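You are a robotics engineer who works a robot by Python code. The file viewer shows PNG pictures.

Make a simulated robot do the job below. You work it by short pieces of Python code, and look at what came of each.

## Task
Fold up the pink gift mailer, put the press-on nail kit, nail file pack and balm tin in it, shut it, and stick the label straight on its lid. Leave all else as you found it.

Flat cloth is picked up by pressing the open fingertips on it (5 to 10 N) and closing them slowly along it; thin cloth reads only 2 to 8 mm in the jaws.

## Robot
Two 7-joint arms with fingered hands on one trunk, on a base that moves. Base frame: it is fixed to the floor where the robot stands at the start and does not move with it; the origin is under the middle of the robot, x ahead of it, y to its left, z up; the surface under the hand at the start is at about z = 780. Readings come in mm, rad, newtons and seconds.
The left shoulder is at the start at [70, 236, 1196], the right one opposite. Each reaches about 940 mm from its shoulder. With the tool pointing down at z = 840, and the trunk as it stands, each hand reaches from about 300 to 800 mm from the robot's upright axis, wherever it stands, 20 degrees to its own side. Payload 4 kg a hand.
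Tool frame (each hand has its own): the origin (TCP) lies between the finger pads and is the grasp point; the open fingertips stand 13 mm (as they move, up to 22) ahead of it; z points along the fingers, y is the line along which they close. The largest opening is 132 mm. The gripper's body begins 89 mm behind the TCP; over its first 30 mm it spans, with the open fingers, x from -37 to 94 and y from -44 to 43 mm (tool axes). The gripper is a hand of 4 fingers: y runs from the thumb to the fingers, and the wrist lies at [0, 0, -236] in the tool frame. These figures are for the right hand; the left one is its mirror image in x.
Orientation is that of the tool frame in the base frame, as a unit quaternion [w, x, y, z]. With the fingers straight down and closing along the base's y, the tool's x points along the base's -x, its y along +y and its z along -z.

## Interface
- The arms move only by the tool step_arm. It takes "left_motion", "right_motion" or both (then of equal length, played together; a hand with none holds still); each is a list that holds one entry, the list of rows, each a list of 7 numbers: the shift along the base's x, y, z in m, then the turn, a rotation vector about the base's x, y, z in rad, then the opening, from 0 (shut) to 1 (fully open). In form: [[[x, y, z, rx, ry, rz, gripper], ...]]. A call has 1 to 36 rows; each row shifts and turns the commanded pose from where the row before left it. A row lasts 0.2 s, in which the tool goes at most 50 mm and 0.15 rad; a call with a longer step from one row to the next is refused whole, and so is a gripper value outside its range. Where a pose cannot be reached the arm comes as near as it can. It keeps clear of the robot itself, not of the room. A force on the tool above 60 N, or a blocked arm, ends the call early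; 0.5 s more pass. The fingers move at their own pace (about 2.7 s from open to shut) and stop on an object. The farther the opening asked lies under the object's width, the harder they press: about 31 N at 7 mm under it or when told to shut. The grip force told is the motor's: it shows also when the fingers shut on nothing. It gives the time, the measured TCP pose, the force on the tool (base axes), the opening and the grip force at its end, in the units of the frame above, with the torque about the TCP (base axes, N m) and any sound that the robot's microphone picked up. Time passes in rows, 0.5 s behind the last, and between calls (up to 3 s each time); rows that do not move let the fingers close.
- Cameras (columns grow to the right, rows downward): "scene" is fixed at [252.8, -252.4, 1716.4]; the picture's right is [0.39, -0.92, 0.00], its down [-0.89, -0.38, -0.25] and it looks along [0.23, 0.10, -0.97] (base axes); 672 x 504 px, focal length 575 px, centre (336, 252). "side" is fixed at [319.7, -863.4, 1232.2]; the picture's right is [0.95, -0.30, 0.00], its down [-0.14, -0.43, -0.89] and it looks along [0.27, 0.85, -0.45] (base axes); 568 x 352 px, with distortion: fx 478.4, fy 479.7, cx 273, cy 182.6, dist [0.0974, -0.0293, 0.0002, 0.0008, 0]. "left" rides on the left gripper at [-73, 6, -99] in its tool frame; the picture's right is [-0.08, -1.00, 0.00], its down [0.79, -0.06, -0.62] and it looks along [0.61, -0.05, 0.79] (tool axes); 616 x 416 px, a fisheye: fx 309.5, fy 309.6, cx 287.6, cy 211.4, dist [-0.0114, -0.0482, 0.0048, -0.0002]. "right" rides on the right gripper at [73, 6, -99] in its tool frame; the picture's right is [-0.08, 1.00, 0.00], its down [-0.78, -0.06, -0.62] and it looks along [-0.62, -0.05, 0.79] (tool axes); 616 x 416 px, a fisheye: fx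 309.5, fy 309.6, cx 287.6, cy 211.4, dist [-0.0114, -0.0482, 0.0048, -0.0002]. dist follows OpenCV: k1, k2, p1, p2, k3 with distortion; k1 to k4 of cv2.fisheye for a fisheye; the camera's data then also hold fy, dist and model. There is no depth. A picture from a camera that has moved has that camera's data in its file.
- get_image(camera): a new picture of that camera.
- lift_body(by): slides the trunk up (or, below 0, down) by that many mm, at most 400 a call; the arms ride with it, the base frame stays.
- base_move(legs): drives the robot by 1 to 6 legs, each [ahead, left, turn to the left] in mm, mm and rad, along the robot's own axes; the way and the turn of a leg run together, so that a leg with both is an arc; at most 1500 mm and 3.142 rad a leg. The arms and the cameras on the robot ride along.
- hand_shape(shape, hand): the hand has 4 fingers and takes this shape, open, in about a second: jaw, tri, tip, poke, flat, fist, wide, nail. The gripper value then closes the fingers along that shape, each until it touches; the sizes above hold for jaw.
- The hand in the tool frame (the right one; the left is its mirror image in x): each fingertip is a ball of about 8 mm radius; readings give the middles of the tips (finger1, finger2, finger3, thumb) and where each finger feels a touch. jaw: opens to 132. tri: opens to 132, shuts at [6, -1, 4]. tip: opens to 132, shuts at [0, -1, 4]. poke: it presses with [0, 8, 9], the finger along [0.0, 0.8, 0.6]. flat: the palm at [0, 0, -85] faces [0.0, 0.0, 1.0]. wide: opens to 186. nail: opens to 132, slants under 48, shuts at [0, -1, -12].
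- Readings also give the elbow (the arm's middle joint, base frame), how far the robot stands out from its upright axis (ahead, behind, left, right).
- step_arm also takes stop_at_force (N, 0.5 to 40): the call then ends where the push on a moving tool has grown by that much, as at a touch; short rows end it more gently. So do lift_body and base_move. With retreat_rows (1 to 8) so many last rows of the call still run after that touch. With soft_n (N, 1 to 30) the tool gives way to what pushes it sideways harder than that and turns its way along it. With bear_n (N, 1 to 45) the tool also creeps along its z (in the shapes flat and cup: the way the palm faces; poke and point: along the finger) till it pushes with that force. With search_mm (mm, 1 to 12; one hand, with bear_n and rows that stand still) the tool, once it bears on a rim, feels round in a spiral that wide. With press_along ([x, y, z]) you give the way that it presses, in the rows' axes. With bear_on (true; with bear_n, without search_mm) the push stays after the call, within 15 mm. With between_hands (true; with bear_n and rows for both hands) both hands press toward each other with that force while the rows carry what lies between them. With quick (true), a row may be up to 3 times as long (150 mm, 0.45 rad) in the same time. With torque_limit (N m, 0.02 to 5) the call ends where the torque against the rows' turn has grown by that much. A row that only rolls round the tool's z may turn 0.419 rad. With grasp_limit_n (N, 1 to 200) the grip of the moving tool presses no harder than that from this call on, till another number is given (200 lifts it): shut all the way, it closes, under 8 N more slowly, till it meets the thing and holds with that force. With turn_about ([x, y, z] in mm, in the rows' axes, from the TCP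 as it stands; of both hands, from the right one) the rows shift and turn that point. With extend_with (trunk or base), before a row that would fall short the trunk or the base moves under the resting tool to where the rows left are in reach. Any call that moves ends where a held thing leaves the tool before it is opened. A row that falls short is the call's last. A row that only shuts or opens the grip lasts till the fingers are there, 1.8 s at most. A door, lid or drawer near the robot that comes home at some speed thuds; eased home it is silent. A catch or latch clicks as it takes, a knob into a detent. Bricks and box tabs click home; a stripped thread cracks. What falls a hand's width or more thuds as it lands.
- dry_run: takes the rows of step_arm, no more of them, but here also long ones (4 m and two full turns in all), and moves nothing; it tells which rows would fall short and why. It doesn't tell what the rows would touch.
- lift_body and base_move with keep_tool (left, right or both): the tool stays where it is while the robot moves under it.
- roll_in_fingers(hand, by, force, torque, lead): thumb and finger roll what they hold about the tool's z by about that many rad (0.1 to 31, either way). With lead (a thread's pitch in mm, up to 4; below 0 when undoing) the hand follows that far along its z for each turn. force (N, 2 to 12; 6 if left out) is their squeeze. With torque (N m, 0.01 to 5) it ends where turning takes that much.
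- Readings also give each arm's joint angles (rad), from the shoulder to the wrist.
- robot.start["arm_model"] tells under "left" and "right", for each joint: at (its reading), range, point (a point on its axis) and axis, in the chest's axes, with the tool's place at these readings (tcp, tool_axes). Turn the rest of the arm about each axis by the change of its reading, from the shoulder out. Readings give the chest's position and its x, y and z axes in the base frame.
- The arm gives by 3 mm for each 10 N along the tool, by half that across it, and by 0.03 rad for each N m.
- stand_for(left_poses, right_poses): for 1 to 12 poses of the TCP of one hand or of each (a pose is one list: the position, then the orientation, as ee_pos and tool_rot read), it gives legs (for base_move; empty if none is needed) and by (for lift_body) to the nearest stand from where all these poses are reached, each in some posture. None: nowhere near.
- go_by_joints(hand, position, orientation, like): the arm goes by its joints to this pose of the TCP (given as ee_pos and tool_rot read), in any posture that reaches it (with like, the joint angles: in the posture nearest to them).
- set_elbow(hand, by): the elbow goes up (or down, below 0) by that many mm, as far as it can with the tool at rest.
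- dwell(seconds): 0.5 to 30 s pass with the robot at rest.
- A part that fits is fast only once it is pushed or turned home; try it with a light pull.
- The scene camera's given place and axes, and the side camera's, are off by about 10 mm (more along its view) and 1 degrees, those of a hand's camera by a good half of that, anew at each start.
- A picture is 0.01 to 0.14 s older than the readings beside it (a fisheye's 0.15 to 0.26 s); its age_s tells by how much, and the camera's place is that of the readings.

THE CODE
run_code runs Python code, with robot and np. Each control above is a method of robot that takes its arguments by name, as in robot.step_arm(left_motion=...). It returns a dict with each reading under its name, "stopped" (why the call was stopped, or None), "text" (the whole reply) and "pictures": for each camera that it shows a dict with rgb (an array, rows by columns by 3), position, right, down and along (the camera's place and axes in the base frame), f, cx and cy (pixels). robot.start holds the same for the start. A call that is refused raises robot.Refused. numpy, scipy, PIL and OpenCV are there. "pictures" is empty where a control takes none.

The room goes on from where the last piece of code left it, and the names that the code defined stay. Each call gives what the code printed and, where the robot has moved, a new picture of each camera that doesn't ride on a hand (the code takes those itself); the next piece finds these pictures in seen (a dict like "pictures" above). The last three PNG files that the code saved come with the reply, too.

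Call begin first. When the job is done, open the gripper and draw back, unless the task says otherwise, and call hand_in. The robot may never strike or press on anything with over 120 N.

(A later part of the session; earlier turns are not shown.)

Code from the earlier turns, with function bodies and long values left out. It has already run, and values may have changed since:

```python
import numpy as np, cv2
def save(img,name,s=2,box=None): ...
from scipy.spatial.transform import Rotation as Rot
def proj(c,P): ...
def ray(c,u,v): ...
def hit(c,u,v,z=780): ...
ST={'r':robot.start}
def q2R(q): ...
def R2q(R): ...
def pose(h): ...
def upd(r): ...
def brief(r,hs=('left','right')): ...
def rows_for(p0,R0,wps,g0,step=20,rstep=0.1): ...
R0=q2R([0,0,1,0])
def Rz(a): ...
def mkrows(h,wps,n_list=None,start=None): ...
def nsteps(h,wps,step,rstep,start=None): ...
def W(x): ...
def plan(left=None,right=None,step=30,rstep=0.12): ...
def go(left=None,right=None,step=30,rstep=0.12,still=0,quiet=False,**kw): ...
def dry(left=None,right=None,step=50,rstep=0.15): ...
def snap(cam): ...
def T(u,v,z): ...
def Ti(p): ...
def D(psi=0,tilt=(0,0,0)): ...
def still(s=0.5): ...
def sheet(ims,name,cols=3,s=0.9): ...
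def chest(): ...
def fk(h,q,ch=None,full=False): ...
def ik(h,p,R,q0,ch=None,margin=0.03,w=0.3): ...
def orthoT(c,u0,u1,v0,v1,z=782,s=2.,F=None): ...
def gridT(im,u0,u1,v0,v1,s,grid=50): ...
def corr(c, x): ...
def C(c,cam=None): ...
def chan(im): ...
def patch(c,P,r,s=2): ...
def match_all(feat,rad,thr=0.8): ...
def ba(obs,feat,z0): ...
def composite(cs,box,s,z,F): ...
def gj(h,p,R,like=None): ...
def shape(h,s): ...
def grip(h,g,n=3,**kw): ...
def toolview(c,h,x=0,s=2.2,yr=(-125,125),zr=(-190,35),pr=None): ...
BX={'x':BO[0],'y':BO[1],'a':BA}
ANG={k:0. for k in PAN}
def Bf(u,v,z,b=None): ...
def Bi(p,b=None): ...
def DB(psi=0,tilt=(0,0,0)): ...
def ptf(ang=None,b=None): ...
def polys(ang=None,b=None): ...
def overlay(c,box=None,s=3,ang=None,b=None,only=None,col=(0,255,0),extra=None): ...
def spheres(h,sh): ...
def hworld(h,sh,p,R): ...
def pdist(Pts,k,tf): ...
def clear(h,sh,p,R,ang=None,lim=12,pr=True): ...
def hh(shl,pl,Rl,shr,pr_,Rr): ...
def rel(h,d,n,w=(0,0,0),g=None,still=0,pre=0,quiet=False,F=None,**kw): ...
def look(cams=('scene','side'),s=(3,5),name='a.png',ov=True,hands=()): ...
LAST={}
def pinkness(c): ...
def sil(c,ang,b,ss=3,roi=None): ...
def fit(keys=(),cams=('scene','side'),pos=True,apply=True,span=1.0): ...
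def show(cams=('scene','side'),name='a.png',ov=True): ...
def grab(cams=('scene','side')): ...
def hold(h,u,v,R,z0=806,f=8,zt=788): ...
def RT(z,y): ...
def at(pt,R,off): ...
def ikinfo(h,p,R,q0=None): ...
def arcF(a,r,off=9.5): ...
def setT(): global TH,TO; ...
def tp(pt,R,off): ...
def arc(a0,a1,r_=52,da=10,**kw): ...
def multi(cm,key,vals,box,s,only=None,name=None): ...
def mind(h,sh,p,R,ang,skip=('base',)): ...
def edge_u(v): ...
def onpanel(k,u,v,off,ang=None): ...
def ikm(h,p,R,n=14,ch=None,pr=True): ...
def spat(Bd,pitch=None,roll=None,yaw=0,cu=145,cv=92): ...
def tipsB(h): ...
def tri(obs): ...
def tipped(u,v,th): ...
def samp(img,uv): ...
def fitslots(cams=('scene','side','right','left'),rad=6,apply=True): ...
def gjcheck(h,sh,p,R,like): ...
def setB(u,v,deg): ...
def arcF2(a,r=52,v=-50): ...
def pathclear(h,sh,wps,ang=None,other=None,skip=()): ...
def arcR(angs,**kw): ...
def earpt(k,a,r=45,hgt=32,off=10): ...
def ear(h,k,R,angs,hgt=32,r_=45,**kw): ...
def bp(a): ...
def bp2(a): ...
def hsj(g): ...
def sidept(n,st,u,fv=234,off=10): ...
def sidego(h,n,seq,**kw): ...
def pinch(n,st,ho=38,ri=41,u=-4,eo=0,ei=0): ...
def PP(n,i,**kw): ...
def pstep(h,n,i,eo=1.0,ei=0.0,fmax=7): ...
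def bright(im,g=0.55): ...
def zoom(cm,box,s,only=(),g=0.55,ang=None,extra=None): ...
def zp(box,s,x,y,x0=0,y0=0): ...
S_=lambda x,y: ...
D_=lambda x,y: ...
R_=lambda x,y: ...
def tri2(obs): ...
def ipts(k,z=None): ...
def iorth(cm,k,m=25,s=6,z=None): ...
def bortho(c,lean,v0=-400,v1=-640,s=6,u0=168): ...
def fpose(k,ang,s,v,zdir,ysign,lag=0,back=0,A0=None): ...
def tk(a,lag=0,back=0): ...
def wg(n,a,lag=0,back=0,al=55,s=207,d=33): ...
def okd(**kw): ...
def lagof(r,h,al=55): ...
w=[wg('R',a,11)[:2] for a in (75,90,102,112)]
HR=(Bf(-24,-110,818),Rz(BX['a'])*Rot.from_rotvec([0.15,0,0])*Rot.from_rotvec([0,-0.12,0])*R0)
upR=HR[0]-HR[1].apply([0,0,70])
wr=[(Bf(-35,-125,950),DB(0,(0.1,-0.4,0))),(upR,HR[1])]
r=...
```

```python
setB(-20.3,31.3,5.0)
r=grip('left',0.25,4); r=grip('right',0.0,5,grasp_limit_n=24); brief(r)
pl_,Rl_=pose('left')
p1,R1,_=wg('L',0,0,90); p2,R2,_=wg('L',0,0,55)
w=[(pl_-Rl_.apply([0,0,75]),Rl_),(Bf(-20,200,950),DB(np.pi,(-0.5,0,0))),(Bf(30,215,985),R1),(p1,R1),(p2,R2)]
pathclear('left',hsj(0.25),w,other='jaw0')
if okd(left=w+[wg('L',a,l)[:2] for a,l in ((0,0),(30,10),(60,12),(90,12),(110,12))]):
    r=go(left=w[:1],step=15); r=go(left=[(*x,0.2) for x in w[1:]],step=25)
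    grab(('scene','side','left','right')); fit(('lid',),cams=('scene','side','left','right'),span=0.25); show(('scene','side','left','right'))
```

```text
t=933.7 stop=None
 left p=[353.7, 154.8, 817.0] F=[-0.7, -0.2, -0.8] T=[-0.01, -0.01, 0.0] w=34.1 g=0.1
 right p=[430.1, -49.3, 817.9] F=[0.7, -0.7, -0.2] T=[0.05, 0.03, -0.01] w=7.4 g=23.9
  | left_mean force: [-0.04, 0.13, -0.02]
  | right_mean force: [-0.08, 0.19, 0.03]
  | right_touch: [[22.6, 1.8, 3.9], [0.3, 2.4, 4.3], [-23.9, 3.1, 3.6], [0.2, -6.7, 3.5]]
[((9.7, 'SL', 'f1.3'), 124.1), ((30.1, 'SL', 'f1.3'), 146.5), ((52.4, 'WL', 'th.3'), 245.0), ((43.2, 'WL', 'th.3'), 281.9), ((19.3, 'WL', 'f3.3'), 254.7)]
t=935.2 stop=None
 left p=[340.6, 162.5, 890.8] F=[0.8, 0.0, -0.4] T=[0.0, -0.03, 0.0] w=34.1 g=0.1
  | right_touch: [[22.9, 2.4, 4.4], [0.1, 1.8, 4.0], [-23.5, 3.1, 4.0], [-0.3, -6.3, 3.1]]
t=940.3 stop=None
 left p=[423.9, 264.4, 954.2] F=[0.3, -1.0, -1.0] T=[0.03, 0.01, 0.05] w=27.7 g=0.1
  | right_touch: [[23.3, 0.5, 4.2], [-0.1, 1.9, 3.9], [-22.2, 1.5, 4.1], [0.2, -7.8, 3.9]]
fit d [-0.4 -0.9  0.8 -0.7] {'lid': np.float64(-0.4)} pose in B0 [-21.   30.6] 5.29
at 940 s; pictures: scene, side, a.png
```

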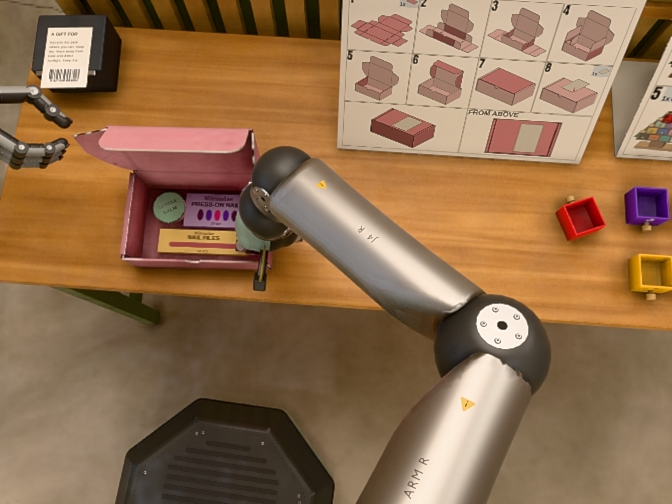

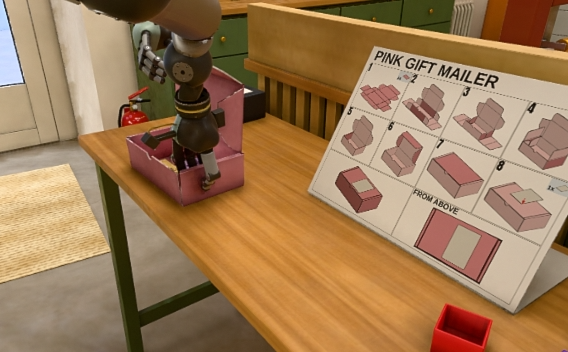

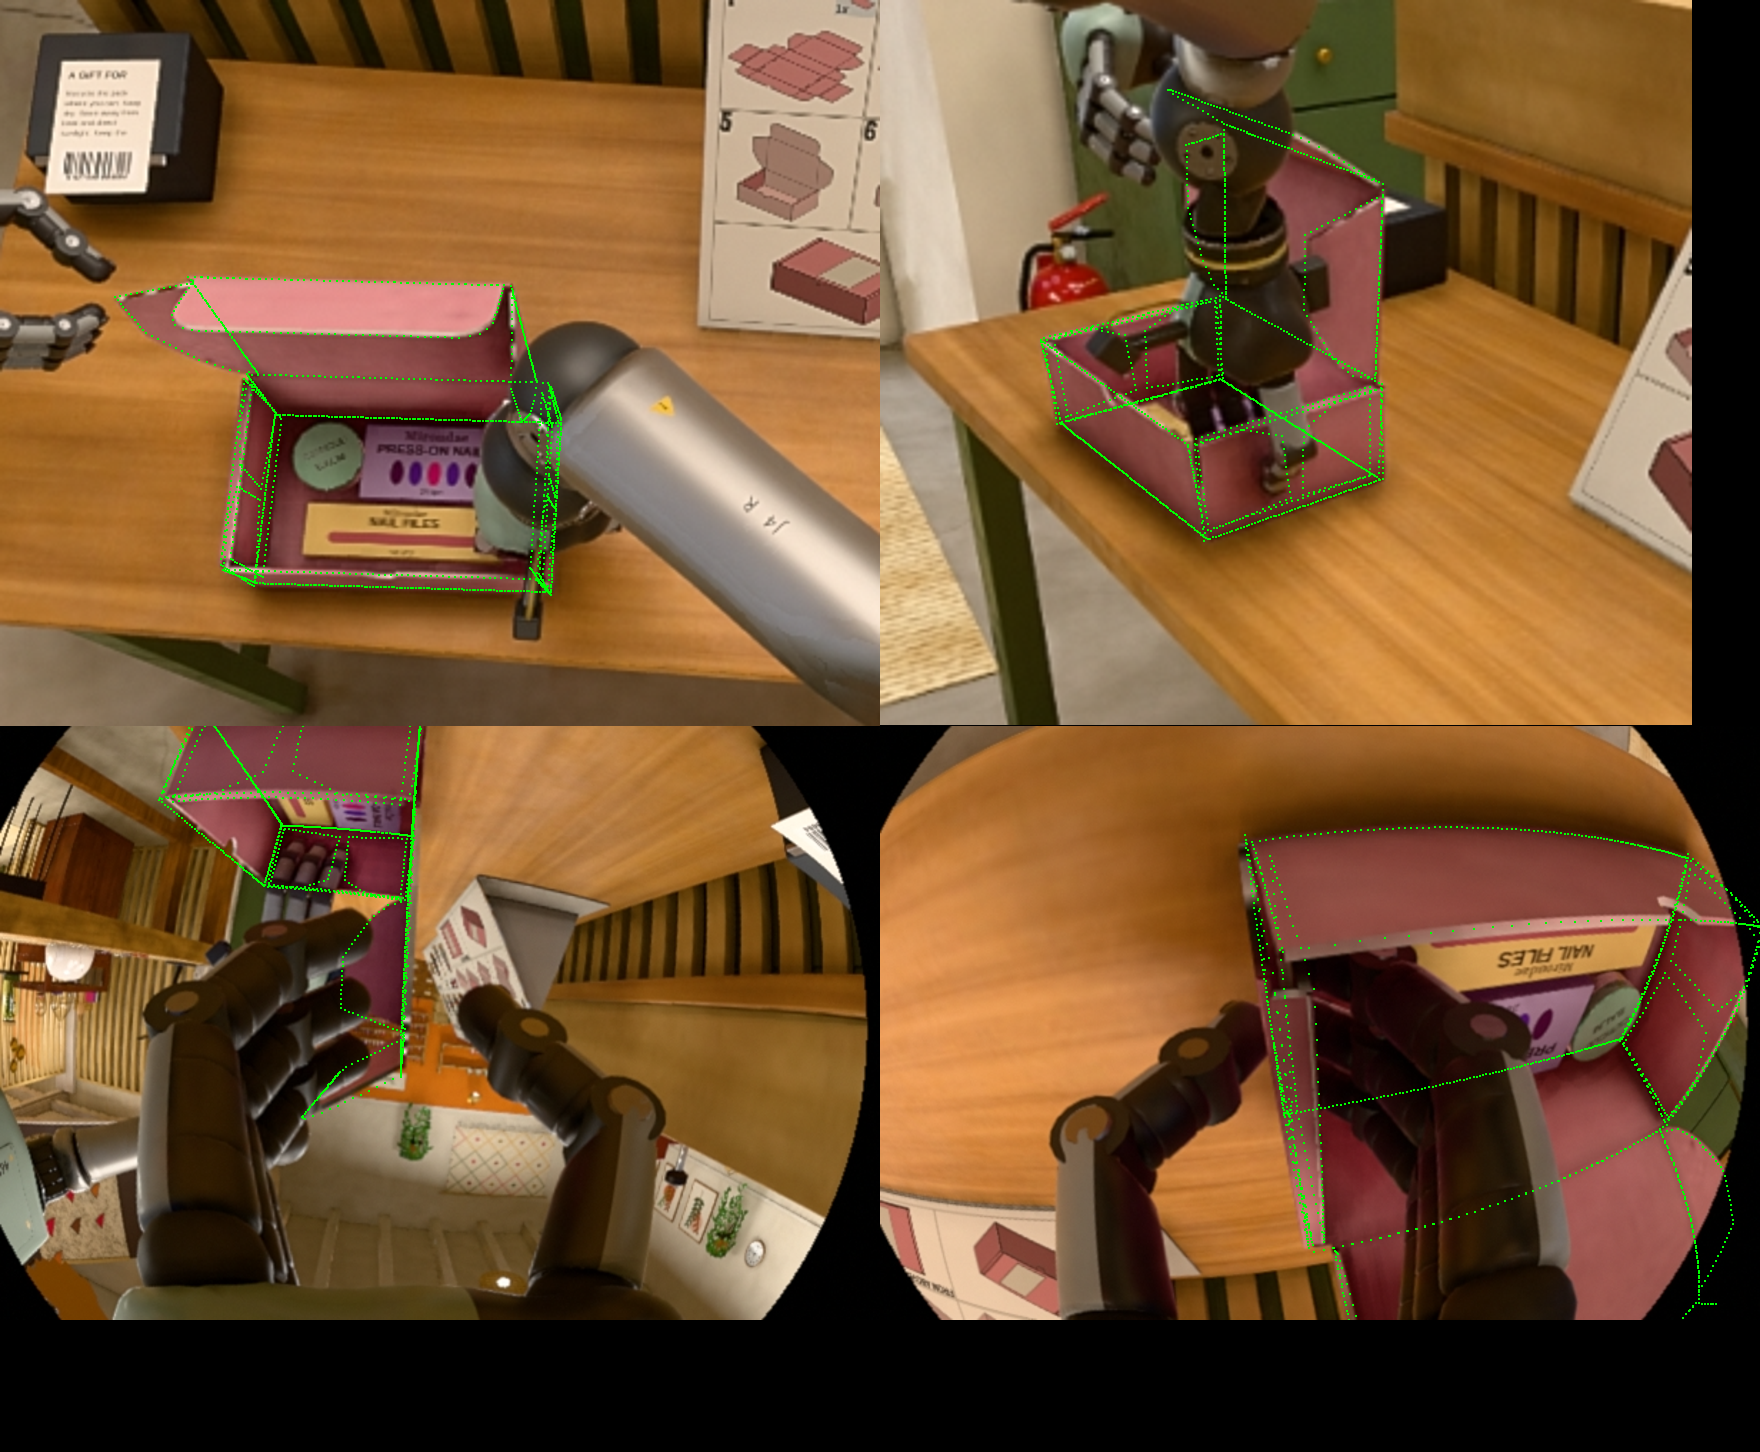

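```python
r=go(left=[(*wg('L',0)[:2],0.2)],step=10,stop_at_force=3,still=1); print(tipsB('left'),Bi(onpanel('WL',207,135.5,0)))
r=grip('left',0.0,5,grasp_limit_n=30); brief(r,('left',))
r=go(left=[wg('L',a,min(11,a*0.4))[:2] for a in (10,20,30,45,60)],step=6,rstep=0.06,stop_at_force=12,still=2)
w=[wg('L',a,11)[:2] for a in (75,90,102,112)]
print([hh('jaw0',*x,'jaw0',*pose('right')) for x in w])
if not r['stopped'] and okd(left=w):
    r=go(left=w,step=6,rstep=0.06,stop_at_force=12,still=2)
    grab(('scene','left')); a1=[overlay(LAST['scene'],(60,80,320,300),3.3,ang=dict(ANG,WL=112)),overlay(LAST['left'],None,1.4,ang=dict(ANG,WL=112))]
    r=still(7); brief(r,('left',))
    for a,lag in ((100,5),(88,0)):
        r=go(left=[wg('L',a,lag)[:2]],step=6,rstep=0.06,still=4)
    sheet(a1,'a.png',cols=2,s=1)
```

```text
t=943.7 stop=None
 left p=[434.5, 217.0, 920.3] F=[0.5, 0.7, -0.5] T=[-0.02, -0.01, 0.01] w=27.7 g=0.0
  | right_touch: [[22.8, 1.0, 2.6], [-0.6, 1.8, 3.6], [-22.5, 2.3, 4.2], [0.1, -8.1, 4.0]]
[[ 53.5 145.8 900.6]
 [ 55.2 132.2 918.9]
 [ 57.6 118.6 937.5]
 [100.1 135.2 917.2]] [ 79.15551558 135.5        919.45072775]
t=946.3 stop=None
 left p=[434.5, 216.5, 920.2] F=[-0.1, -1.5, 0.5] T=[-0.01, 0.01, -0.05] w=1.6 g=30.3
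  | left_mean force: [-0.03, -0.39, -0.01]
  | left_touch: [[-23.3, 1.0, 3.6], [0.1, 0.0, 3.8], [22.0, 1.3, 3.9], [-0.4, -2.1, 1.8]]
  | right_mean force: [0.13, 0.75, 0.48]
  | right_touch: [[22.7, 0.8, 2.2], [-0.2, 1.2, 3.4], [-23.7, 2.1, 3.8], [0.3, -8.1, 3.8]]
t=951.7 stop=None
 left p=[412.9, 189.8, 924.8] F=[-0.1, -2.1, -1.4] T=[0.01, 0.06, -0.16] w=0.7 g=29.4
  | left_mean force: [-0.39, -1.53, -2.16]
  | left_touch: [[-23.2, 0.6, 4.8], [0.0, 1.2, 4.3], [23.6, 3.3, 6.3], [0.0, -3.5, 2.0]]
  | right_mean force: [0.36, 1.91, 0.93]
  | right_touch: [[22.3, 1.7, 2.9], [0.1, 1.7, 3.1], [-22.6, 3.4, 4.9], [-0.4, -8.5, 3.8]]
[(149.7, 'f2.1', 'palm'), (126.9, 'palm', 'palm'), (93.5, 'wrist', 'wrist'), (44.4, 'wrist', 'wrist')]
t=955.7 stop=None
 left p=[423.4, 160.0, 924.2] F=[-0.8, -3.3, -1.8] T=[0.0, 0.11, -0.15] w=0.7 g=30.1
  | left_mean force: [-0.66, -2.2, -2.23]
  | left_touch: [[-23.2, -0.2, 4.6], [0.3, 1.2, 4.2], [22.7, 2.1, 4.9], [-0.3, -2.1, 1.8]]
  | right_mean force: [0.41, 2.25, 1.82]
  | right_touch: [[22.6, 1.0, 4.4], [0.4, 1.9, 2.3], [-22.4, 3.1, 3.7], [-0.1, -8.3, 4.1]]
t=962.7 stop=None
 left p=[423.4, 160.0, 923.9] F=[-0.5, -3.0, -2.2] T=[-0.01, 0.1, -0.12] w=0.7 g=30.4
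  | left_mean force: [-0.25, -2.27, -2.12]
  | left_touch: [[-23.0, 0.3, 4.7], [0.0, 0.9, 4.6], [22.5, 1.9, 5.1], [0.4, -2.7, 2.4]]
  | right_mean force: [0.3, 2.45, 1.58]
  | right_touch: [[23.3, 1.5, 4.3], [-0.1, 1.7, 3.3], [-22.9, 2.6, 4.4], [0.6, -8.0, 3.9]]
t=964.8 stop=None
 left p=[419.8, 166.8, 925.4] F=[-0.7, -1.9, -1.0] T=[-0.05, 0.04, -0.05] w=0.7 g=30.1
  | left_mean force: [-0.25, -1.8, -1.55]
  | left_touch: [[-23.2, -0.7, 4.7], [0.4, 0.9, 5.7], [23.4, 1.8, 4.3], [0.7, -1.5, 2.4]]
  | right_mean force: [0.65, 2.02, 0.7]
  | right_touch: [[22.4, 0.9, 3.6], [-0.1, 1.7, 3.4], [-23.2, 1.8, 3.5], [0.9, -7.7, 4.2]]
t=966.9 stop=None
 left p=[415.0, 172.4, 923.0] F=[0.0, -0.8, 0.0] T=[-0.01, 0.05, -0.03] w=0.8 g=29.8
  | left_mean force: [-0.2, -1.05, -1.32]
  | left_touch: [[-22.9, 1.9, 5.4], [-0.4, 0.9, 4.0], [22.6, 1.0, 3.9], [0.4, -1.7, 3.1]]
  | right_mean force: [0.06, 1.28, 0.57]
  | right_touch: [[22.8, 1.0, 3.6], [-0.9, 2.0, 2.8], [-22.8, 2.2, 3.4], [-0.2, -8.2, 3.4]]
at 967 s; pictures: scene, side, a.png
```

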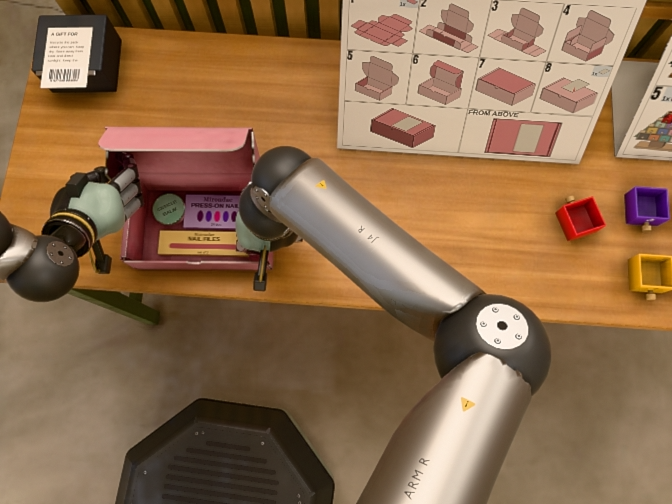

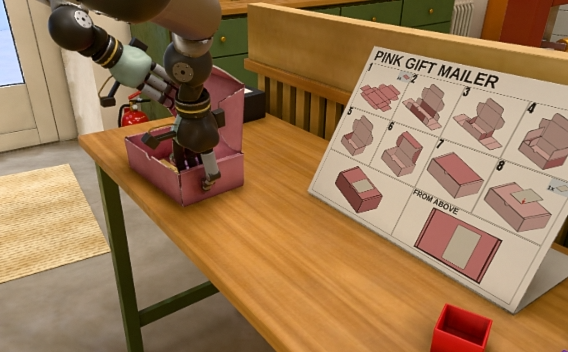

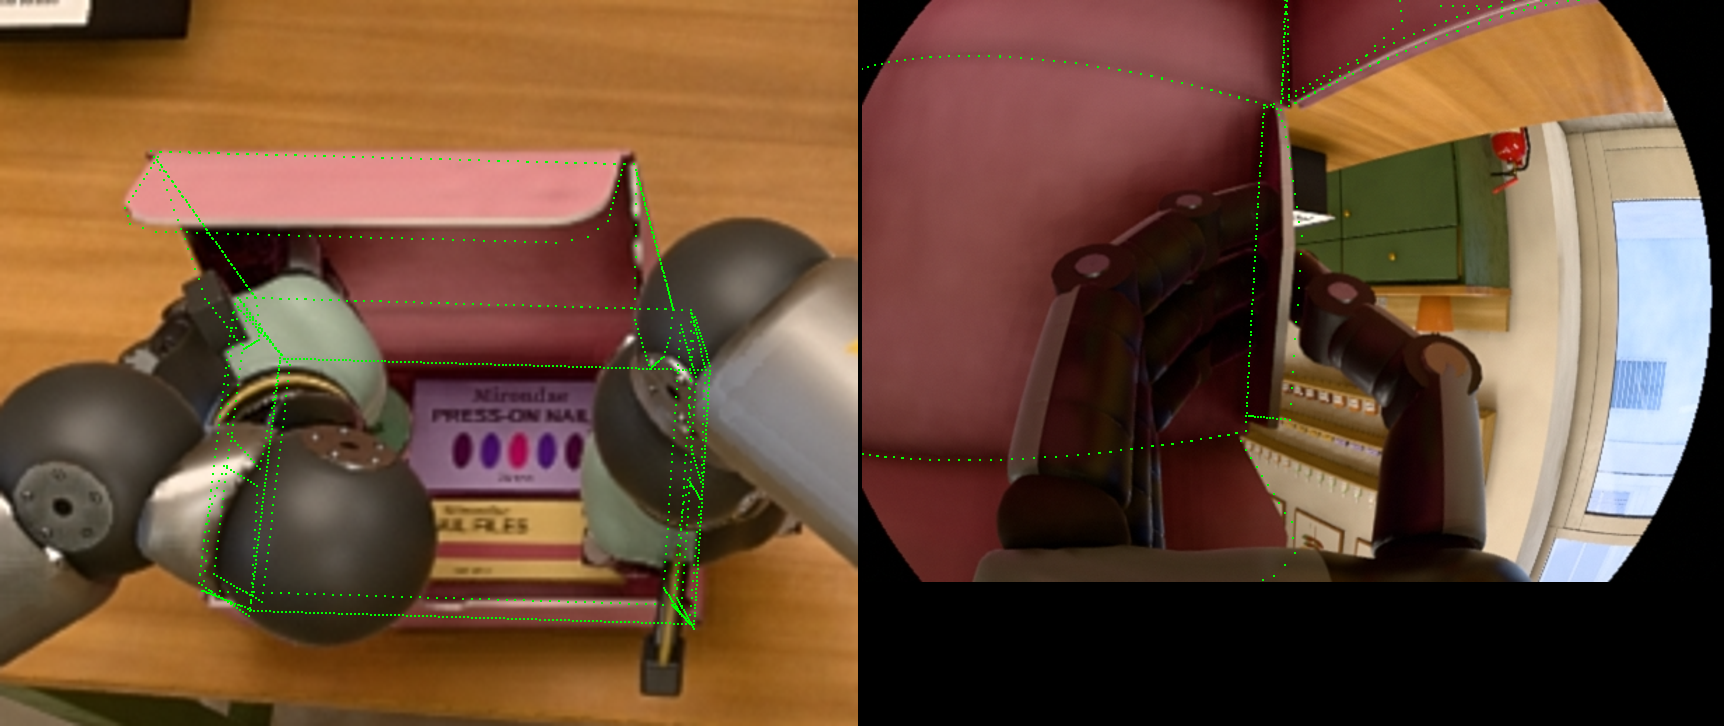

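```python
r=grip('left',0.2,4); r=go(left=[wg('L',86,0,75)[:2]],step=15)
ANG['WL']=88
grab(('left',)); cL1=LAST['left']
r=grip('right',0.25,4); pr_,Rr_=pose('right')
r=go(right=[(pr_-Rr_.apply([0,0,70])+Rz(BX['a']).apply([-10,0,0]),Rr_)],step=15)
wl=[(Bf(-70,150,970),DB(np.pi,(-0.2,-0.4,0)))]; wr=[(Bf(-70,-150,960),DB(0,(0.2,-0.4,0)))]
if okd(left=wl,right=wr): r=go(left=wl,right=wr,step=20)
grab(('scene','side','left','right')); fit(('lid','WL','WR','B'),cams=('scene','side','left','right'),span=0.25); show(('scene','side','left','right'))
save(overlay(cL1,None,1.5),'b.png',1)
```

```text
t=970.7 stop=None
 left p=[360.4, 156.3, 972.9] F=[0.5, 0.2, 0.5] T=[-0.01, 0.04, 0.0] w=26.8 g=0.0
  | right_touch: [[23.3, 1.8, 3.3], [0.3, 2.0, 3.2], [-22.4, 2.4, 4.0], [0.0, -7.8, 3.7]]
t=974.1 stop=None
 right p=[418.3, -64.4, 886.5] F=[-0.8, -0.2, -0.6] T=[0.01, 0.04, 0.01] w=33.9 g=0.1
t=977.5 stop=None
 left p=[291.3, 178.6, 969.9] F=[-0.1, 0.0, 0.1] T=[-0.01, 0.03, -0.03] w=26.8 g=0.1
 right p=[399.8, -104.6, 959.8] F=[-0.6, 0.0, 0.4] T=[0.01, 0.03, 0.0] w=33.9 g=0.1
fit d [-0.6 -0.2  3.  -0.3  2.8 -8.9  0. ] {'lid': np.float64(-0.7), 'WL': np.float64(90.8), 'WR': np.float64(80.1), 'B': np.float64(85.6)} pose in B0 [-21.6  30.5] 6.43
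at 978 s; pictures: scene, side, a.png, b.png
```

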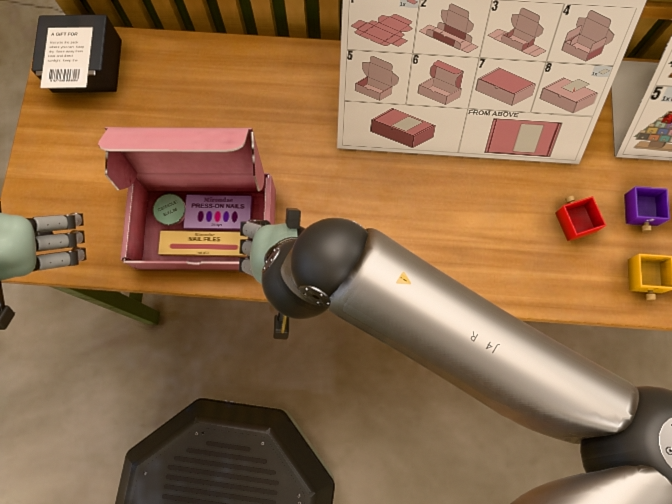

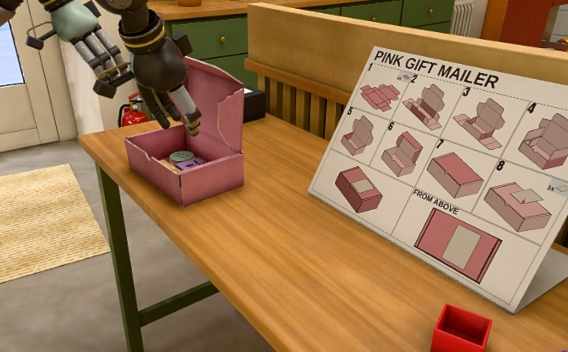

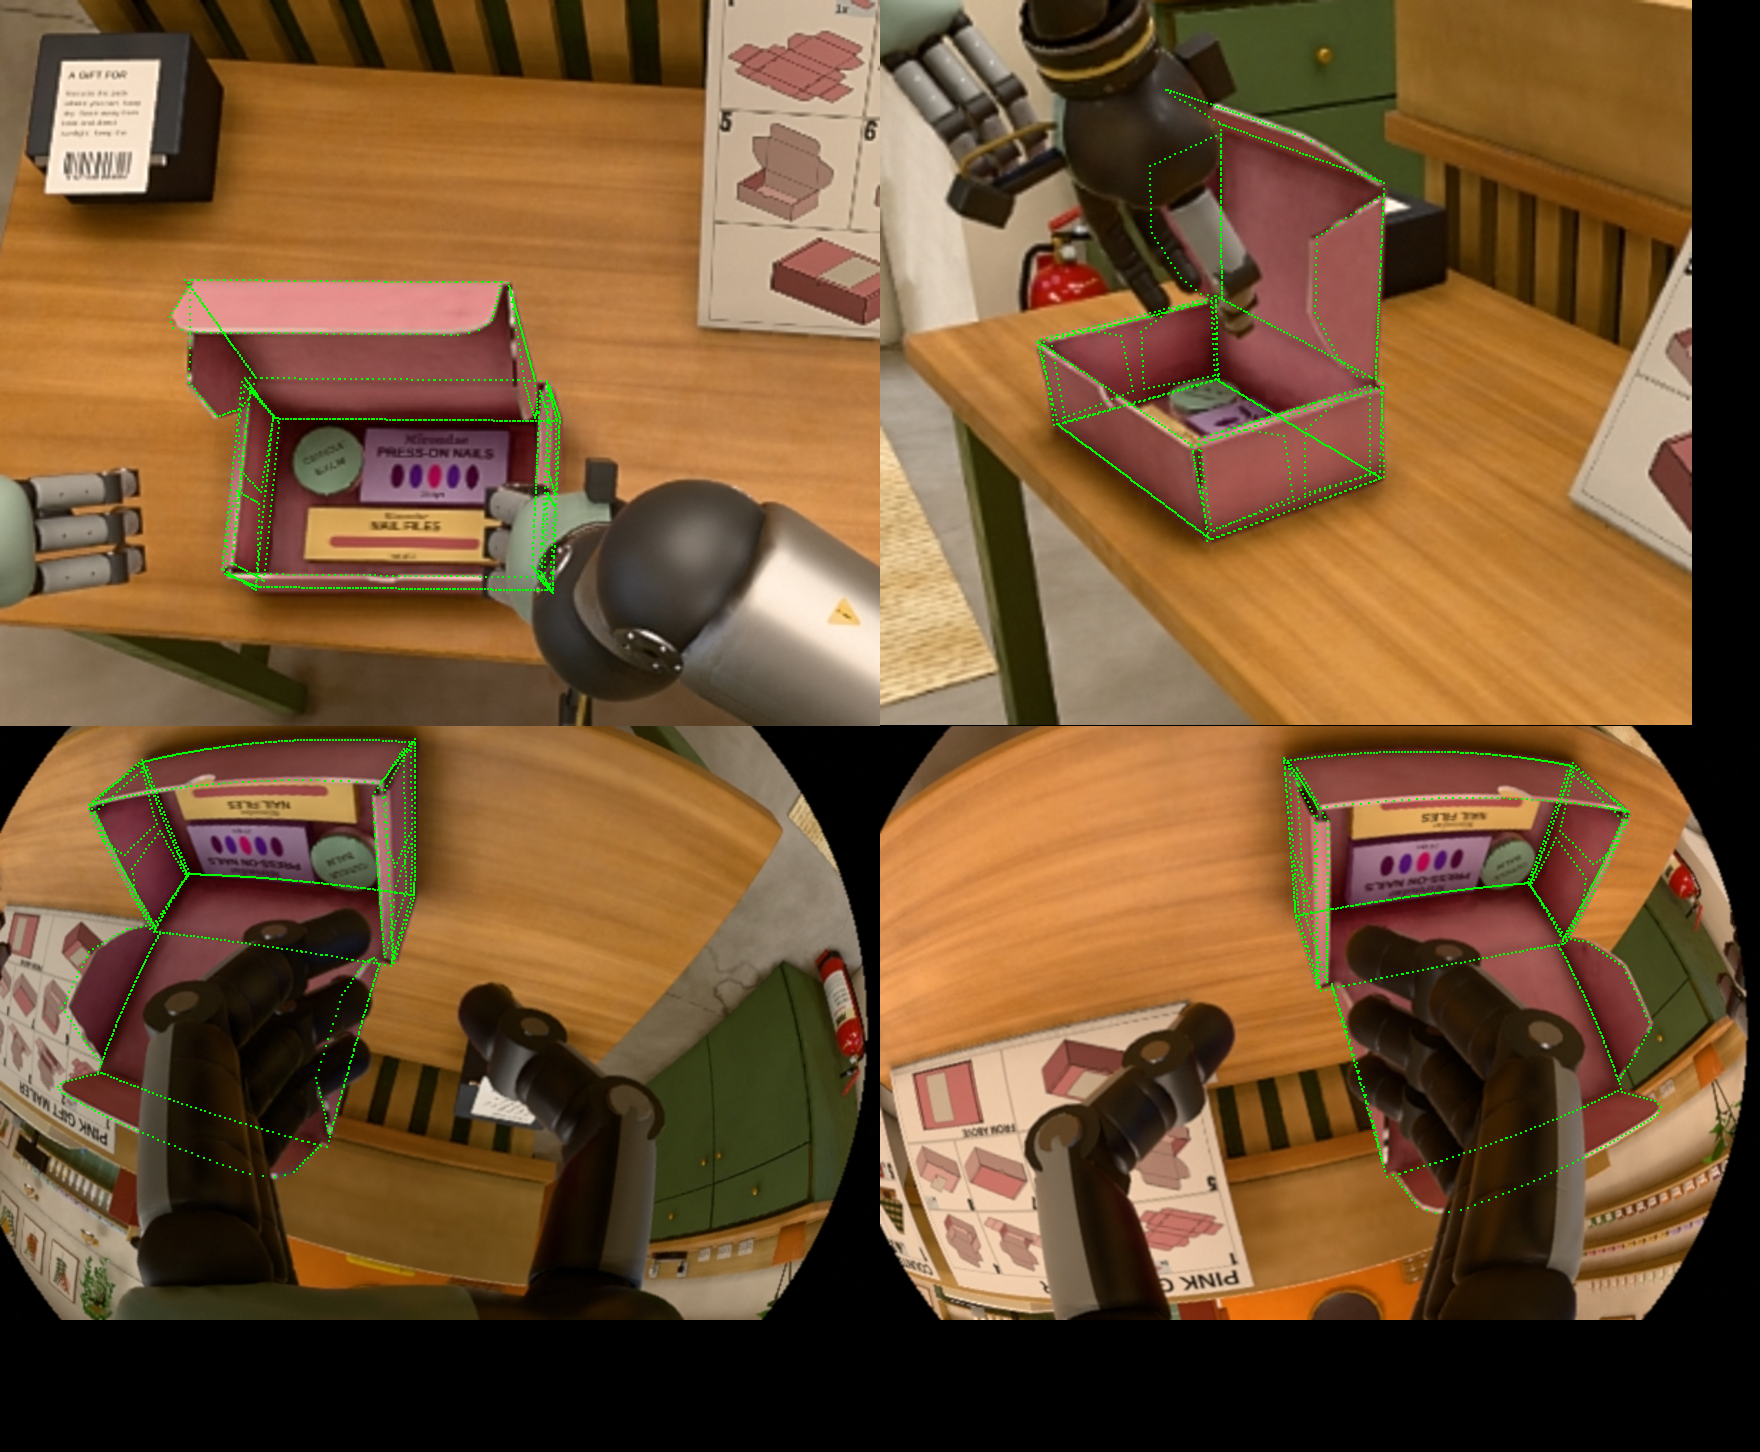

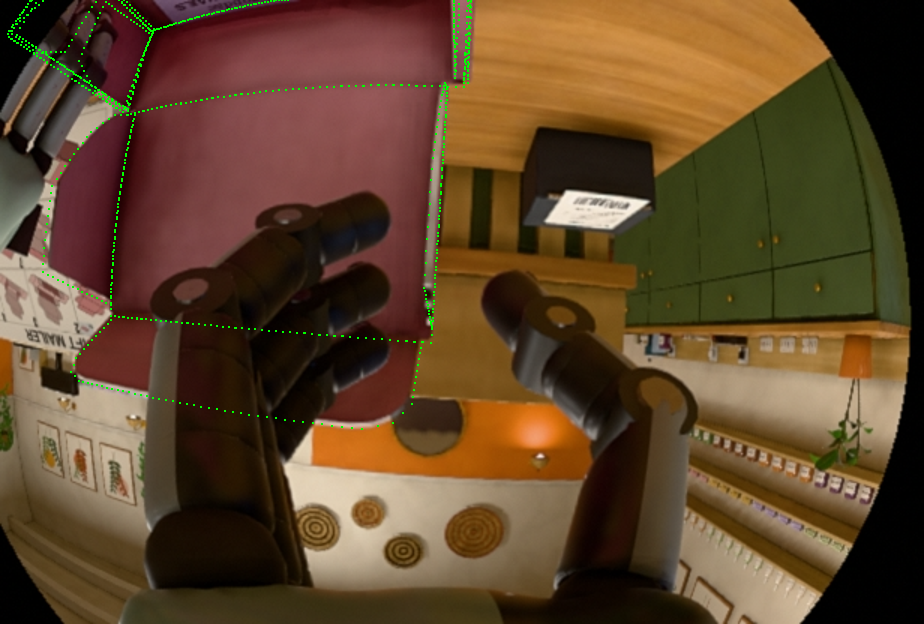

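```python
ANG.update(WR=88,WL=90)
def lidA(th,ga): return dict(ANG,lid=180-th-ANG['B'],tuck=ga)
def lidpose(th,ga,r,v,tau,g,off=9.5):
    A=lidA(th,ga); ball=onpanel('tuck',273+r,v,-off,A); R=DB(np.pi/2,(0,-np.radians(tau),0))
    return ball-R.apply([0,8+66*g,5]),R,A
S1=[(94,61),(85,62),(75,64),(65,66),(55,67),(46,67)]
q=None
for th,ga in S1:
    p,R,A=lidpose(th,ga,16,20,15,0.9); print(th,Bi(p).round(),clear('left',hsj(0.9),p,R,A,pr=False),end=' '); q=ikinfo('left',p,R,q)
RB=Rz(BX['a'])*Rz(0.15)*Rot.from_rotvec([0,-0.03,0])*Rz(np.pi)*R0
print((Rz(BX['a']).inv()*RB).as_matrix().round(2).T)
for sg in (0.15,-0.15):
    RB=Rz(BX['a'])*Rz(sg)*Rot.from_rotvec([0,-0.03,0])*Rz(np.pi)*R0
    pB=at(Bf(79.5,88,797),RB,[-23,102,-12]); print(sg,Bi(pB).round(),clear('left','wide',pB,RB,lidA(72,61),lim=15,pr=False)); ikinfo('left',pB,RB)
S2=[(72,61),(62,64),(52,69),(44,73),(38,80),(33,90),(29.5,99),(25,99),(20,97)]
q=None
for th,ga in S2:
    p,R,A=lidpose(th,ga,34,66,22,0.32); tip=Bi(onpanel('tuck',335,0,-0.85,A)); print(th,ga,'tip',tip[[0,2]].round(1),clear('right',hsj(0.32),p,R,A,pr=False),hh('wide',pB,RB,'jaw.5',p,R)[0],end=' '); q=ikinfo('right',p,R,q)
print('front wall top inner',Bi(onpanel('F',-137,0,0.85)).round(1),'hinge',Bi(onpanel('B',138.5,0,0)).round(1))
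```

```text
94 [ 138.   20. 1024.] {'lid': (9.7, 'f2.3'), 'tuck': (0.6, 'f3.3')} [ 0.81 -0.21 -0.2   1.27 -0.35 -1.87 -2.41] 0.0 elbow [ 334.  161. 1103.] wrist [ 582.   86. 1216.]
85 [ 114.   20. 1022.] {'lid': (9.7, 'f2.3'), 'tuck': (0.6, 'f1.3')} [ 0.74 -0.19 -0.27  1.39 -0.21 -1.91 -2.49] 0.0 elbow [ 320.  165. 1085.] wrist [ 557.   77. 1210.]
75 [  89.   20. 1016.] {'lid': (9.7, 'f2.3'), 'tuck': (0.6, 'f1.3')} [ 0.67 -0.17 -0.34  1.49 -0.11 -1.95 -2.54] 0.0 elbow [ 304.  171. 1067.] wrist [ 531.   71. 1200.]
65 [  64.   20. 1005.] {'lid': (9.7, 'f2.3'), 'tuck': (0.6, 'f1.3')} [ 0.61 -0.13 -0.41  1.58 -0.02 -1.97 -2.57] 0.0 elbow [ 289.  180. 1051.] wrist [ 507.   66. 1188.]
55 [ 42.  20. 990.] {'lid': (9.7, 'f2.3'), 'tuck': (0.6, 'f1.3')} [ 0.55 -0.11 -0.45  1.65 -0.01 -1.97 -2.55] 0.0 elbow [ 272.  187. 1036.] wrist [ 486.   64. 1173.]
46 [ 25.  20. 973.] {'lid': (9.7, 'f1.3'), 'tuck': (0.6, 'f1.3')} [ 0.49 -0.09 -0.48  1.7  -0.01 -1.96 -2.53] 0.0 elbow [ 256.  192. 1025.] wrist [ 469.   64. 1158.]
[[ 0.99  0.15  0.03]
 [ 0.15 -0.99 -0.  ]
 [ 0.03  0.   -1.  ]]
0.15 [ 87. 192. 786.] {'base': (10.9, 'f1.3'), 'B': (-6.8, 'f1.2'), 'lid': (10.0, 'f1.1'), 'BL': (-6.8, 'f1.2'), 'WL': (10.9, 'f1.1'), 'OL': (-6.5, 'f1.2'), 'SL': (3.8, 'f1.1'), 'IL': (0.2, 'f1.2'), 'tbl': (9.0, 'f1.3')}
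[ 0.48 -0.02 -0.06  1.17  0.05 -1.63 -1.29] 0.0 elbow [ 258.  231. 1022.] wrist [ 539.  214. 1015.]
-0.15 [118. 185. 786.] {'base': (10.9, 'f1.3'), 'B': (-0.1, 'f1.2'), 'lid': (12.4, 'f1.1'), 'BL': (0.2, 'f1.2'), 'WL': (13.4, 'f1.1'), 'OL': (1.3, 'f1.2'), 'SL': (10.5, 'f1.1'), 'IL': (6.3, 'f1.2'), 'tbl': (9.0, 'f1.3')}
[ 0.59 -0.03 -0.04  1.    0.01 -1.56 -1.56] 0.0 elbow [ 289.  229. 1045.] wrist [ 570.  215. 1020.]
72 61 tip [-28.9 991.8] {'tuck': (0.6, 'f1.3')} 71.3 [ 1.57  0.03 -1.6   1.45 -1.43 -0.36 -0.29] 0.0 elbow [ 417. -210. 1315.] wrist [ 489.   62. 1308.]
62 64 tip [-51.7 968.6] {'tuck': (0.6, 'f1.3')} 84.9 [ 1.58  0.04 -1.66  1.55 -1.41 -0.37 -0.2 ] 0.0 elbow [ 417. -215. 1316.] wrist [ 465.   62. 1291.]
52 69 tip [-68.9 939.9] {'tuck': (0.6, 'f1.3')} 99.0 [ 1.58  0.04 -1.72  1.62 -1.37 -0.38 -0.13] 0.0 elbow [ 417. -216. 1312.] wrist [ 446.   61. 1269.]
44 73 tip [-78.  915.3] {'tuck': (0.6, 'f3.3')} 106.8 [ 1.56  0.04 -1.77  1.66 -1.34 -0.41 -0.09] 0.0 elbow [ 417. -215. 1305.] wrist [ 435.   61. 1250.]
38 80 tip [-79.2 893.1] {'lid': (11.8, 'th.3'), 'tuck': (0.6, 'f1.3')} 112.7 [ 1.54  0.04 -1.8   1.66 -1.31 -0.43 -0.08] 0.0 elbow [ 417. -213. 1297.] wrist [ 431.   60. 1231.]
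33 90 tip [-73.9 872.9] {'lid': (6.9, 'th.3'), 'tuck': (0.6, 'f1.3')} 111.3 [ 1.51  0.03 -1.82  1.64 -1.28 -0.46 -0.1 ] 0.0 elbow [ 416. -213. 1286.] wrist [ 431.   60. 1214.]
29.5 99 tip [-66.2 859.6] {'lid': (3.8, 'th.3'), 'tuck': (0.6, 'f1.3')} 106.6 [ 1.48  0.03 -1.84  1.62 -1.26 -0.48 -0.12] 0.0 elbow [ 415. -212. 1277.] wrist [ 434.   59. 1202.]
25 99 tip [-66.4 848.7] {'lid': (0.8, 'th.3'), 'tuck': (0.6, 'f3.3')} 101.8 [ 1.47  0.03 -1.85  1.61 -1.25 -0.5  -0.13] 0.0 elbow [ 414. -211. 1270.] wrist [ 433.   59. 1191.]
20 97 tip [-67.8 837. ] {'F': (8.1, 'f2.3'), 'lid': (-2.7, 'th.3'), 'tuck': (0.6, 'f3.3')} 97.8 [ 1.44  0.03 -1.86  1.6  -1.23 -0.52 -0.14] 0.0 elbow [ 413. -211. 1263.] wrist [ 432.   58. 1179.]
front wall top inner [-73.2  -0.  849.7] hinge [ 73.4  -0.  851.2]
at 978 s; pictures: none, as the robot has not moved
```

```python
print(ST['r']['left_joint angles'],ST['r']['right_joint angles'],Ti(ST['r']['left_elbow']).round(),Ti(ST['r']['right_elbow']).round())
RB=Rz(BX['a'])*Rz(-0.25)*Rot.from_rotvec([0,-0.03,0])*Rz(np.pi)*R0
pB=at(Bf(79.5,86,795),RB,[-23,102,-12]); print(Bi(pB),clear('left','wide',pB,RB,lidA(94,61),lim=15,pr=False))
du=Rz(BX['a']).apply([1.,0,0]); dv=Rz(BX['a']).apply([0,1.,0])
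wl=[(Bf(-20,260,930),DB(np.pi)),(pB+12*du+50*dv+[0,0,110],RB),(pB+12*du+25*dv+[0,0,20],RB),(pB+12*du,RB),(pB,RB)]
pathclear('left','jaw.15',wl[:1]); print(okd(left=wl))
dsp=[Bi(hit(LAST['scene'],*x,z)).round() for x,z in (((21,88),855),((66,88),855),((97,92),780),((42,92),780))]
print('label corners',[Bi(hit(LAST['scene'],*x,855)).round().tolist() for x in ((41,87),(87,88),(92,27),(48,27))],'dispenser foot',[Bi(hit(LAST['scene'],*x,780)).round().tolist() for x in ((50,91),(117,92))])
S,n=hworld('left','wide',*wl[3]); SB=np.array([Bi(x) for x in S[:,:3]]); print('hand max u',(SB[:,0]+S[:,3]).max().round(), n[int((SB[:,0]+S[:,3]).argmax())],SB[(SB[:,0]+S[:,3]).argmax()].round(), 'thumb',SB[[i for i,x in enumerate(n) if x=='th.3'][-1]].round())
p,R,A=lidpose(94,61,16,30,20,0.9,off=25)
wr=[(Bf(-40,-130,1050),DB(0.8,(0,-0.35,0))),(p+[0,0,30],R),(p,R)]
pathclear('right',hsj(0.9),wr); print(okd(right=wr+[lidpose(th,ga,16,30,20,0.9)[:2] for th,ga in S1]))
```

```text
[-0.033, -0.086, -0.127, 2.327, 0.051, -1.869, -1.414] [1.346, 0.901, -1.529, 2.149, -1.152, -0.459, 1.014] [ 88. 206. 967.] [ 304. -486. 1264.]
[127.3589182  179.05228432 783.6952961 ] {'base': (9.3, 'f1.3'), 'B': (1.1, 'f1.2'), 'lid': (13.3, 'f1.1'), 'BL': (2.5, 'f1.2'), 'WL': (14.1, 'f1.1'), 'OL': (3.9, 'f1.2'), 'SL': (13.5, 'f1.1'), 'IL': (8.3, 'f1.2'), 'tbl': (7.0, 'f1.3')}
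[((66.3, 'WL', 'f3.2'), None)]
left hand would fall short: row 2, 3 (row 2: joint 6 at its end (1 is at the shoulder); short by 37.0 mm and 0.14 rad; another posture of the arm reaches the last pose; with extend_with the robot looks for a place from which the rows are in reach)
left fingertips at the last pose, as now bent (base frame): [[442.0, 249.0, 778.0], [465.0, 254.0, 779.0], [487.0, 257.0, 780.0], [459.0, 297.0, 780.0]]
False
label corners [[221.0, 275.0, 855.0], [220.0, 197.0, 855.0], [337.0, 203.0, 855.0], [336.0, 279.0, 855.0]] dispenser foot [[256.0, 301.0, 780.0], [256.0, 179.0, 780.0]]
hand max u 204.0 pod [184. 168. 910.] thumb [164. 278. 799.]
[((70.1, 'WR', 'f3.3'), None), ((9.4, 'tuck', 'f1.3'), None), ((14.5, 'tuck', 'f1.3'), None)]
True
at 978 s; pictures: scene, side
```

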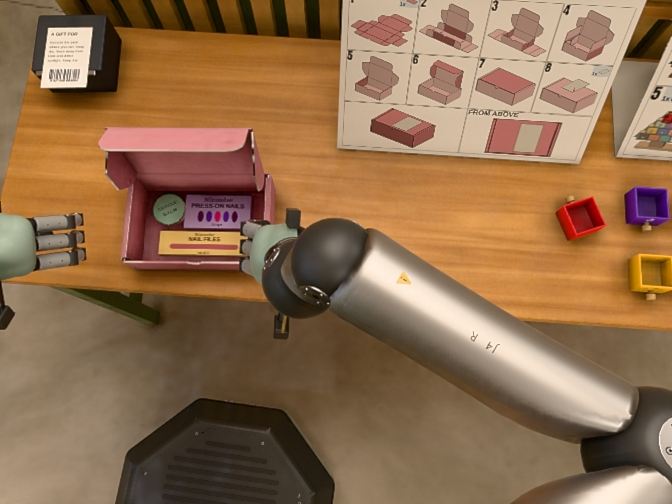

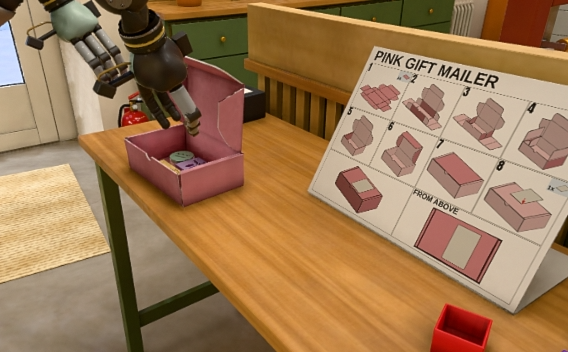

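```python
r=upd(robot.set_elbow(hand='left',by=300)); brief(r,('left',)); print(r['left_joint angles'],Ti(r['left_elbow']).round())
print(okd(left=wl))
```

```text
t=979.7 stop=None
 left p=[290.9, 178.8, 970.0] F=[0.9, 0.1, 0.6] T=[0.0, -0.01, 0.01] w=26.8 g=0.0
  | left hand out of reach, approached as far as the arm can: row 1
[0.476, 0.614, -0.997, 2.279, 1.45, -2.004, -1.745] [ 220.  418. 1056.]
left hand would fall short: row 2, 3 (row 2: joint 6 at its end (1 is at the shoulder); short by 38.0 mm and 0.14 rad; another posture of the arm reaches the last pose; with extend_with the robot looks for a place from which the rows are in reach)
left fingertips at the last pose, as now bent (base frame): [[443.0, 249.0, 778.0], [465.0, 253.0, 779.0], [488.0, 256.0, 780.0], [459.0, 297.0, 780.0]]
False
at 980 s; pictures: scene, side
```

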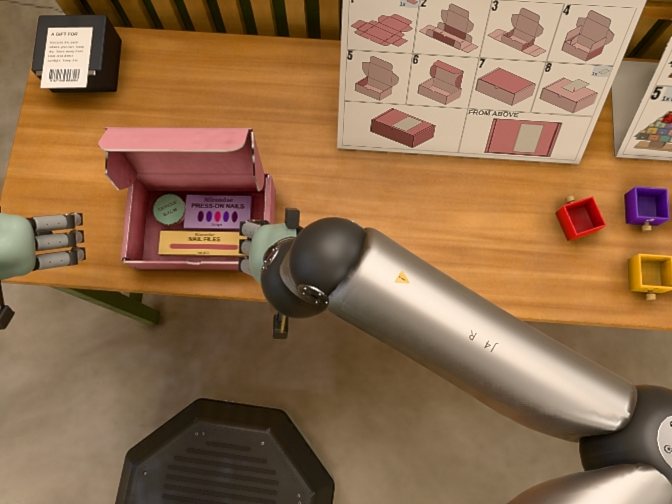

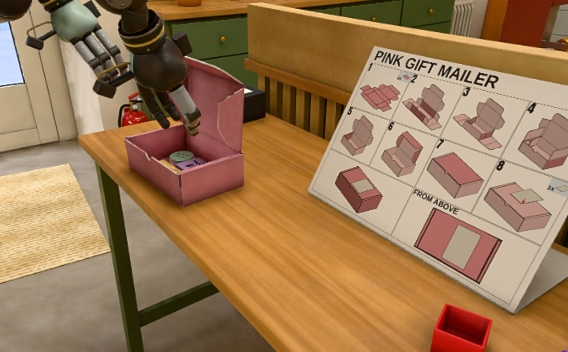

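```python
LIKE=[1.6,0.6,-2.04,1.9,-1.0,-0.12,1.26]
r=upd(robot.set_elbow(hand='left',by=-60)); print(r['left_joint angles'])
w=[(Bf(-70,330,990),DB(np.pi,(-0.45,-0.45,0)))]
if okd(left=w): r=go(left=w,step=25); print(r['left_joint angles'],Ti(r['left_elbow']).round())
q1=gjcheck('left','jaw.15',Bf(-70,340,980),DB(np.pi),LIKE)
```

```text
[0.199, 0.408, -0.625, 2.306, 0.984, -1.93, -1.658]
left hand would fall short: row 3, 4 (row 3: joint 6 at its end (1 is at the shoulder); short by 32.0 mm and 0.052 rad; another posture of the arm reaches the last pose; with extend_with the robot looks for a place from which the rows are in reach)
left fingertips at the last pose, as now bent (base frame): [[212.0, 310.0, 986.0], [230.0, 320.0, 995.0], [248.0, 330.0, 1005.0], [219.0, 359.0, 977.0
[ 0.199  0.408 -0.625  2.306  0.984 -1.93  -1.658] [ 2.04  1.03 -2.26  2.04 -1.22  0.09  1.06] 0.0
[-69. 154. 973.] 71; [  -4.  126. 1030.] 29; [  36.   80. 1090.] 40; [  48.   25. 1131.] 78; [  41.  -21. 1140.] 86; [  27.  -41. 1115.] 63; [  17.  -22. 1068.] 33; [  10.   38. 1017.] 0; [ -1. 130. 981.] 24; [-25. 238. 968.] 98; [-70. 340. 980.] 201;
at 981 s; pictures: scene, side
```

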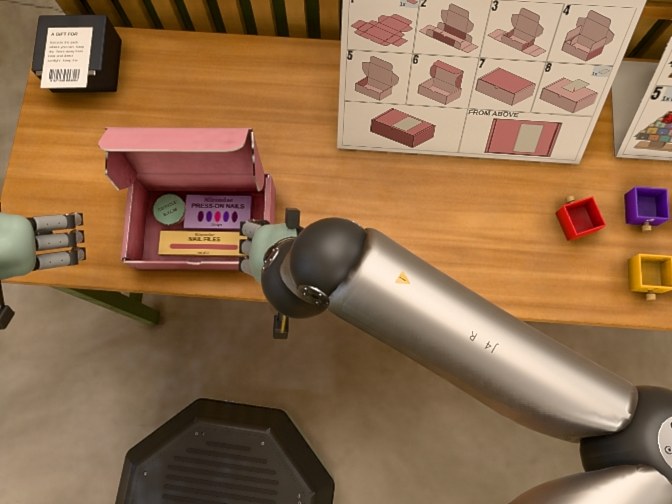

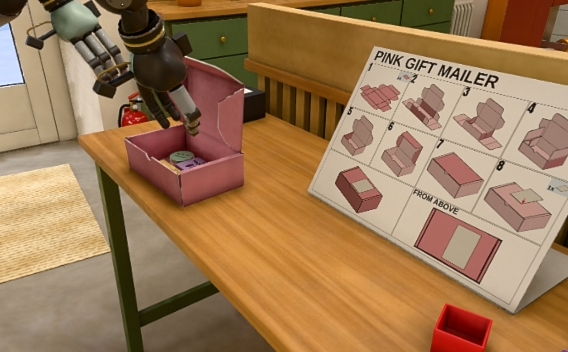

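```python
def simik(h,wps,q=None,n=6):
    q=np.array(ST['r'][h+'_joint angles']) if q is None else q; p,R=pose(h); out=[]
    for w in wps:
        em=0
        for t in np.linspace(0,1,n+1)[1:]:
            q,e=ik(h,p+(w[0]-p)*t,Rot.from_rotvec((w[1]*R.inv()).as_rotvec()*t)*R,q); em=max(em,e)
        p,R=w[0],w[1]; print('  ',q.round(2),round(em,1))
    return q
cands={'A':[(Bf(-60,190,970),wg('L',70)[1]),(Bf(-40,230,970),wg('L',30)[1]),(Bf(-20,250,970),wg('L',0)[1]),(Bf(-20,260,950),DB(np.pi,(-0.5,0,0))),(Bf(-20,260,930),DB(np.pi))],
       'B':[(Bf(-50,200,950),DB(np.pi,(-0.8,-0.4,0))),(Bf(-20,240,930),DB(np.pi,(-1.0,0,0))),(Bf(-20,260,930),DB(np.pi,(-0.5,0,0))),(Bf(-20,260,930),DB(np.pi))]}
for k,w in cands.items():
    print(k,okd(left=w)); pathclear('left','jaw.15',w,other='jaw.15'); simik('left',w)
```

```text
left hand would fall short: row 4, 5, 6, 7, 8, 9, 10, 11, 12, 13, 18, 19, 20, 21, 22, 23, 24, 25, 26, 27, 28 (row 4: the arm can't take that pose from this posture; short by 8.0 mm and 0.122 rad; another posture of the arm reaches the last pose; with extend_with the robot looks for a place from which the rows are in reach)
left fingertips at the last pose, as now bent (base frame): [[283.0, 265.0,
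A False
[((69.0, 'WL', 'f3.3'), 205.0), ((90.8, 'WL', 'f3.3'), 243.3), ((118.0, 'WL', 'f3.3'), 297.6), ((121.0, 'WL', 'f3.2'), 323.8), ((102.7, 'WL', 'f3.1'), 309.3)]
   [-0.18 -0.37 -0.11  2.45  1.03 -1.42 -2.97] 21.6
   [ 0.16 -0.37  0.28  2.23  0.44 -1.98 -2.97] 105.7
   [ 0.84 -0.37  1.36  1.35 -0.74 -1.98 -2.97] 156.2
   [ 0.33 -0.35  0.58  1.89 -0.   -1.98 -1.9 ] 133.8
   [ 0.18  0.01  0.06  1.91 -0.   -1.98 -1.51] 70.1
left hand would fall short: row 3, 4, 5, 6, 7, 14, 15 (row 3: the arm would meet the robot's body; short by 8.0 mm and 0.087 rad; another posture of the arm reaches the last pose; with extend_with the robot looks for a place from which the rows are in reach)
left fingertips at the last pose, as now bent (base frame): [[282.0, 265.0, 925.0], [303.0, 274.0, 925.0], [324.0, 283.0, 925.0], [286.0, 315
B False
[((69.0, 'WL', 'f3.3'), 205.0), ((91.6, 'WL', 'f3.3'), 269.0), ((115.2, 'WL', 'f3.2'), 322.7), ((102.7, 'WL', 'f3.1'), 309.3)]
   [ 0.11 -0.37  0.3   2.13  1.05 -1.98 -2.69] 47.9
   [ 0.66 -0.37  1.1   1.45  0.09 -1.98 -2.23] 109.8
   [ 0.33 -0.35  0.6   1.85 -0.   -1.98 -1.92] 102.7
   [ 0.18  0.01  0.06  1.91 -0.   -1.98 -1.51] 59.8
at 981 s; pictures: scene, side
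```

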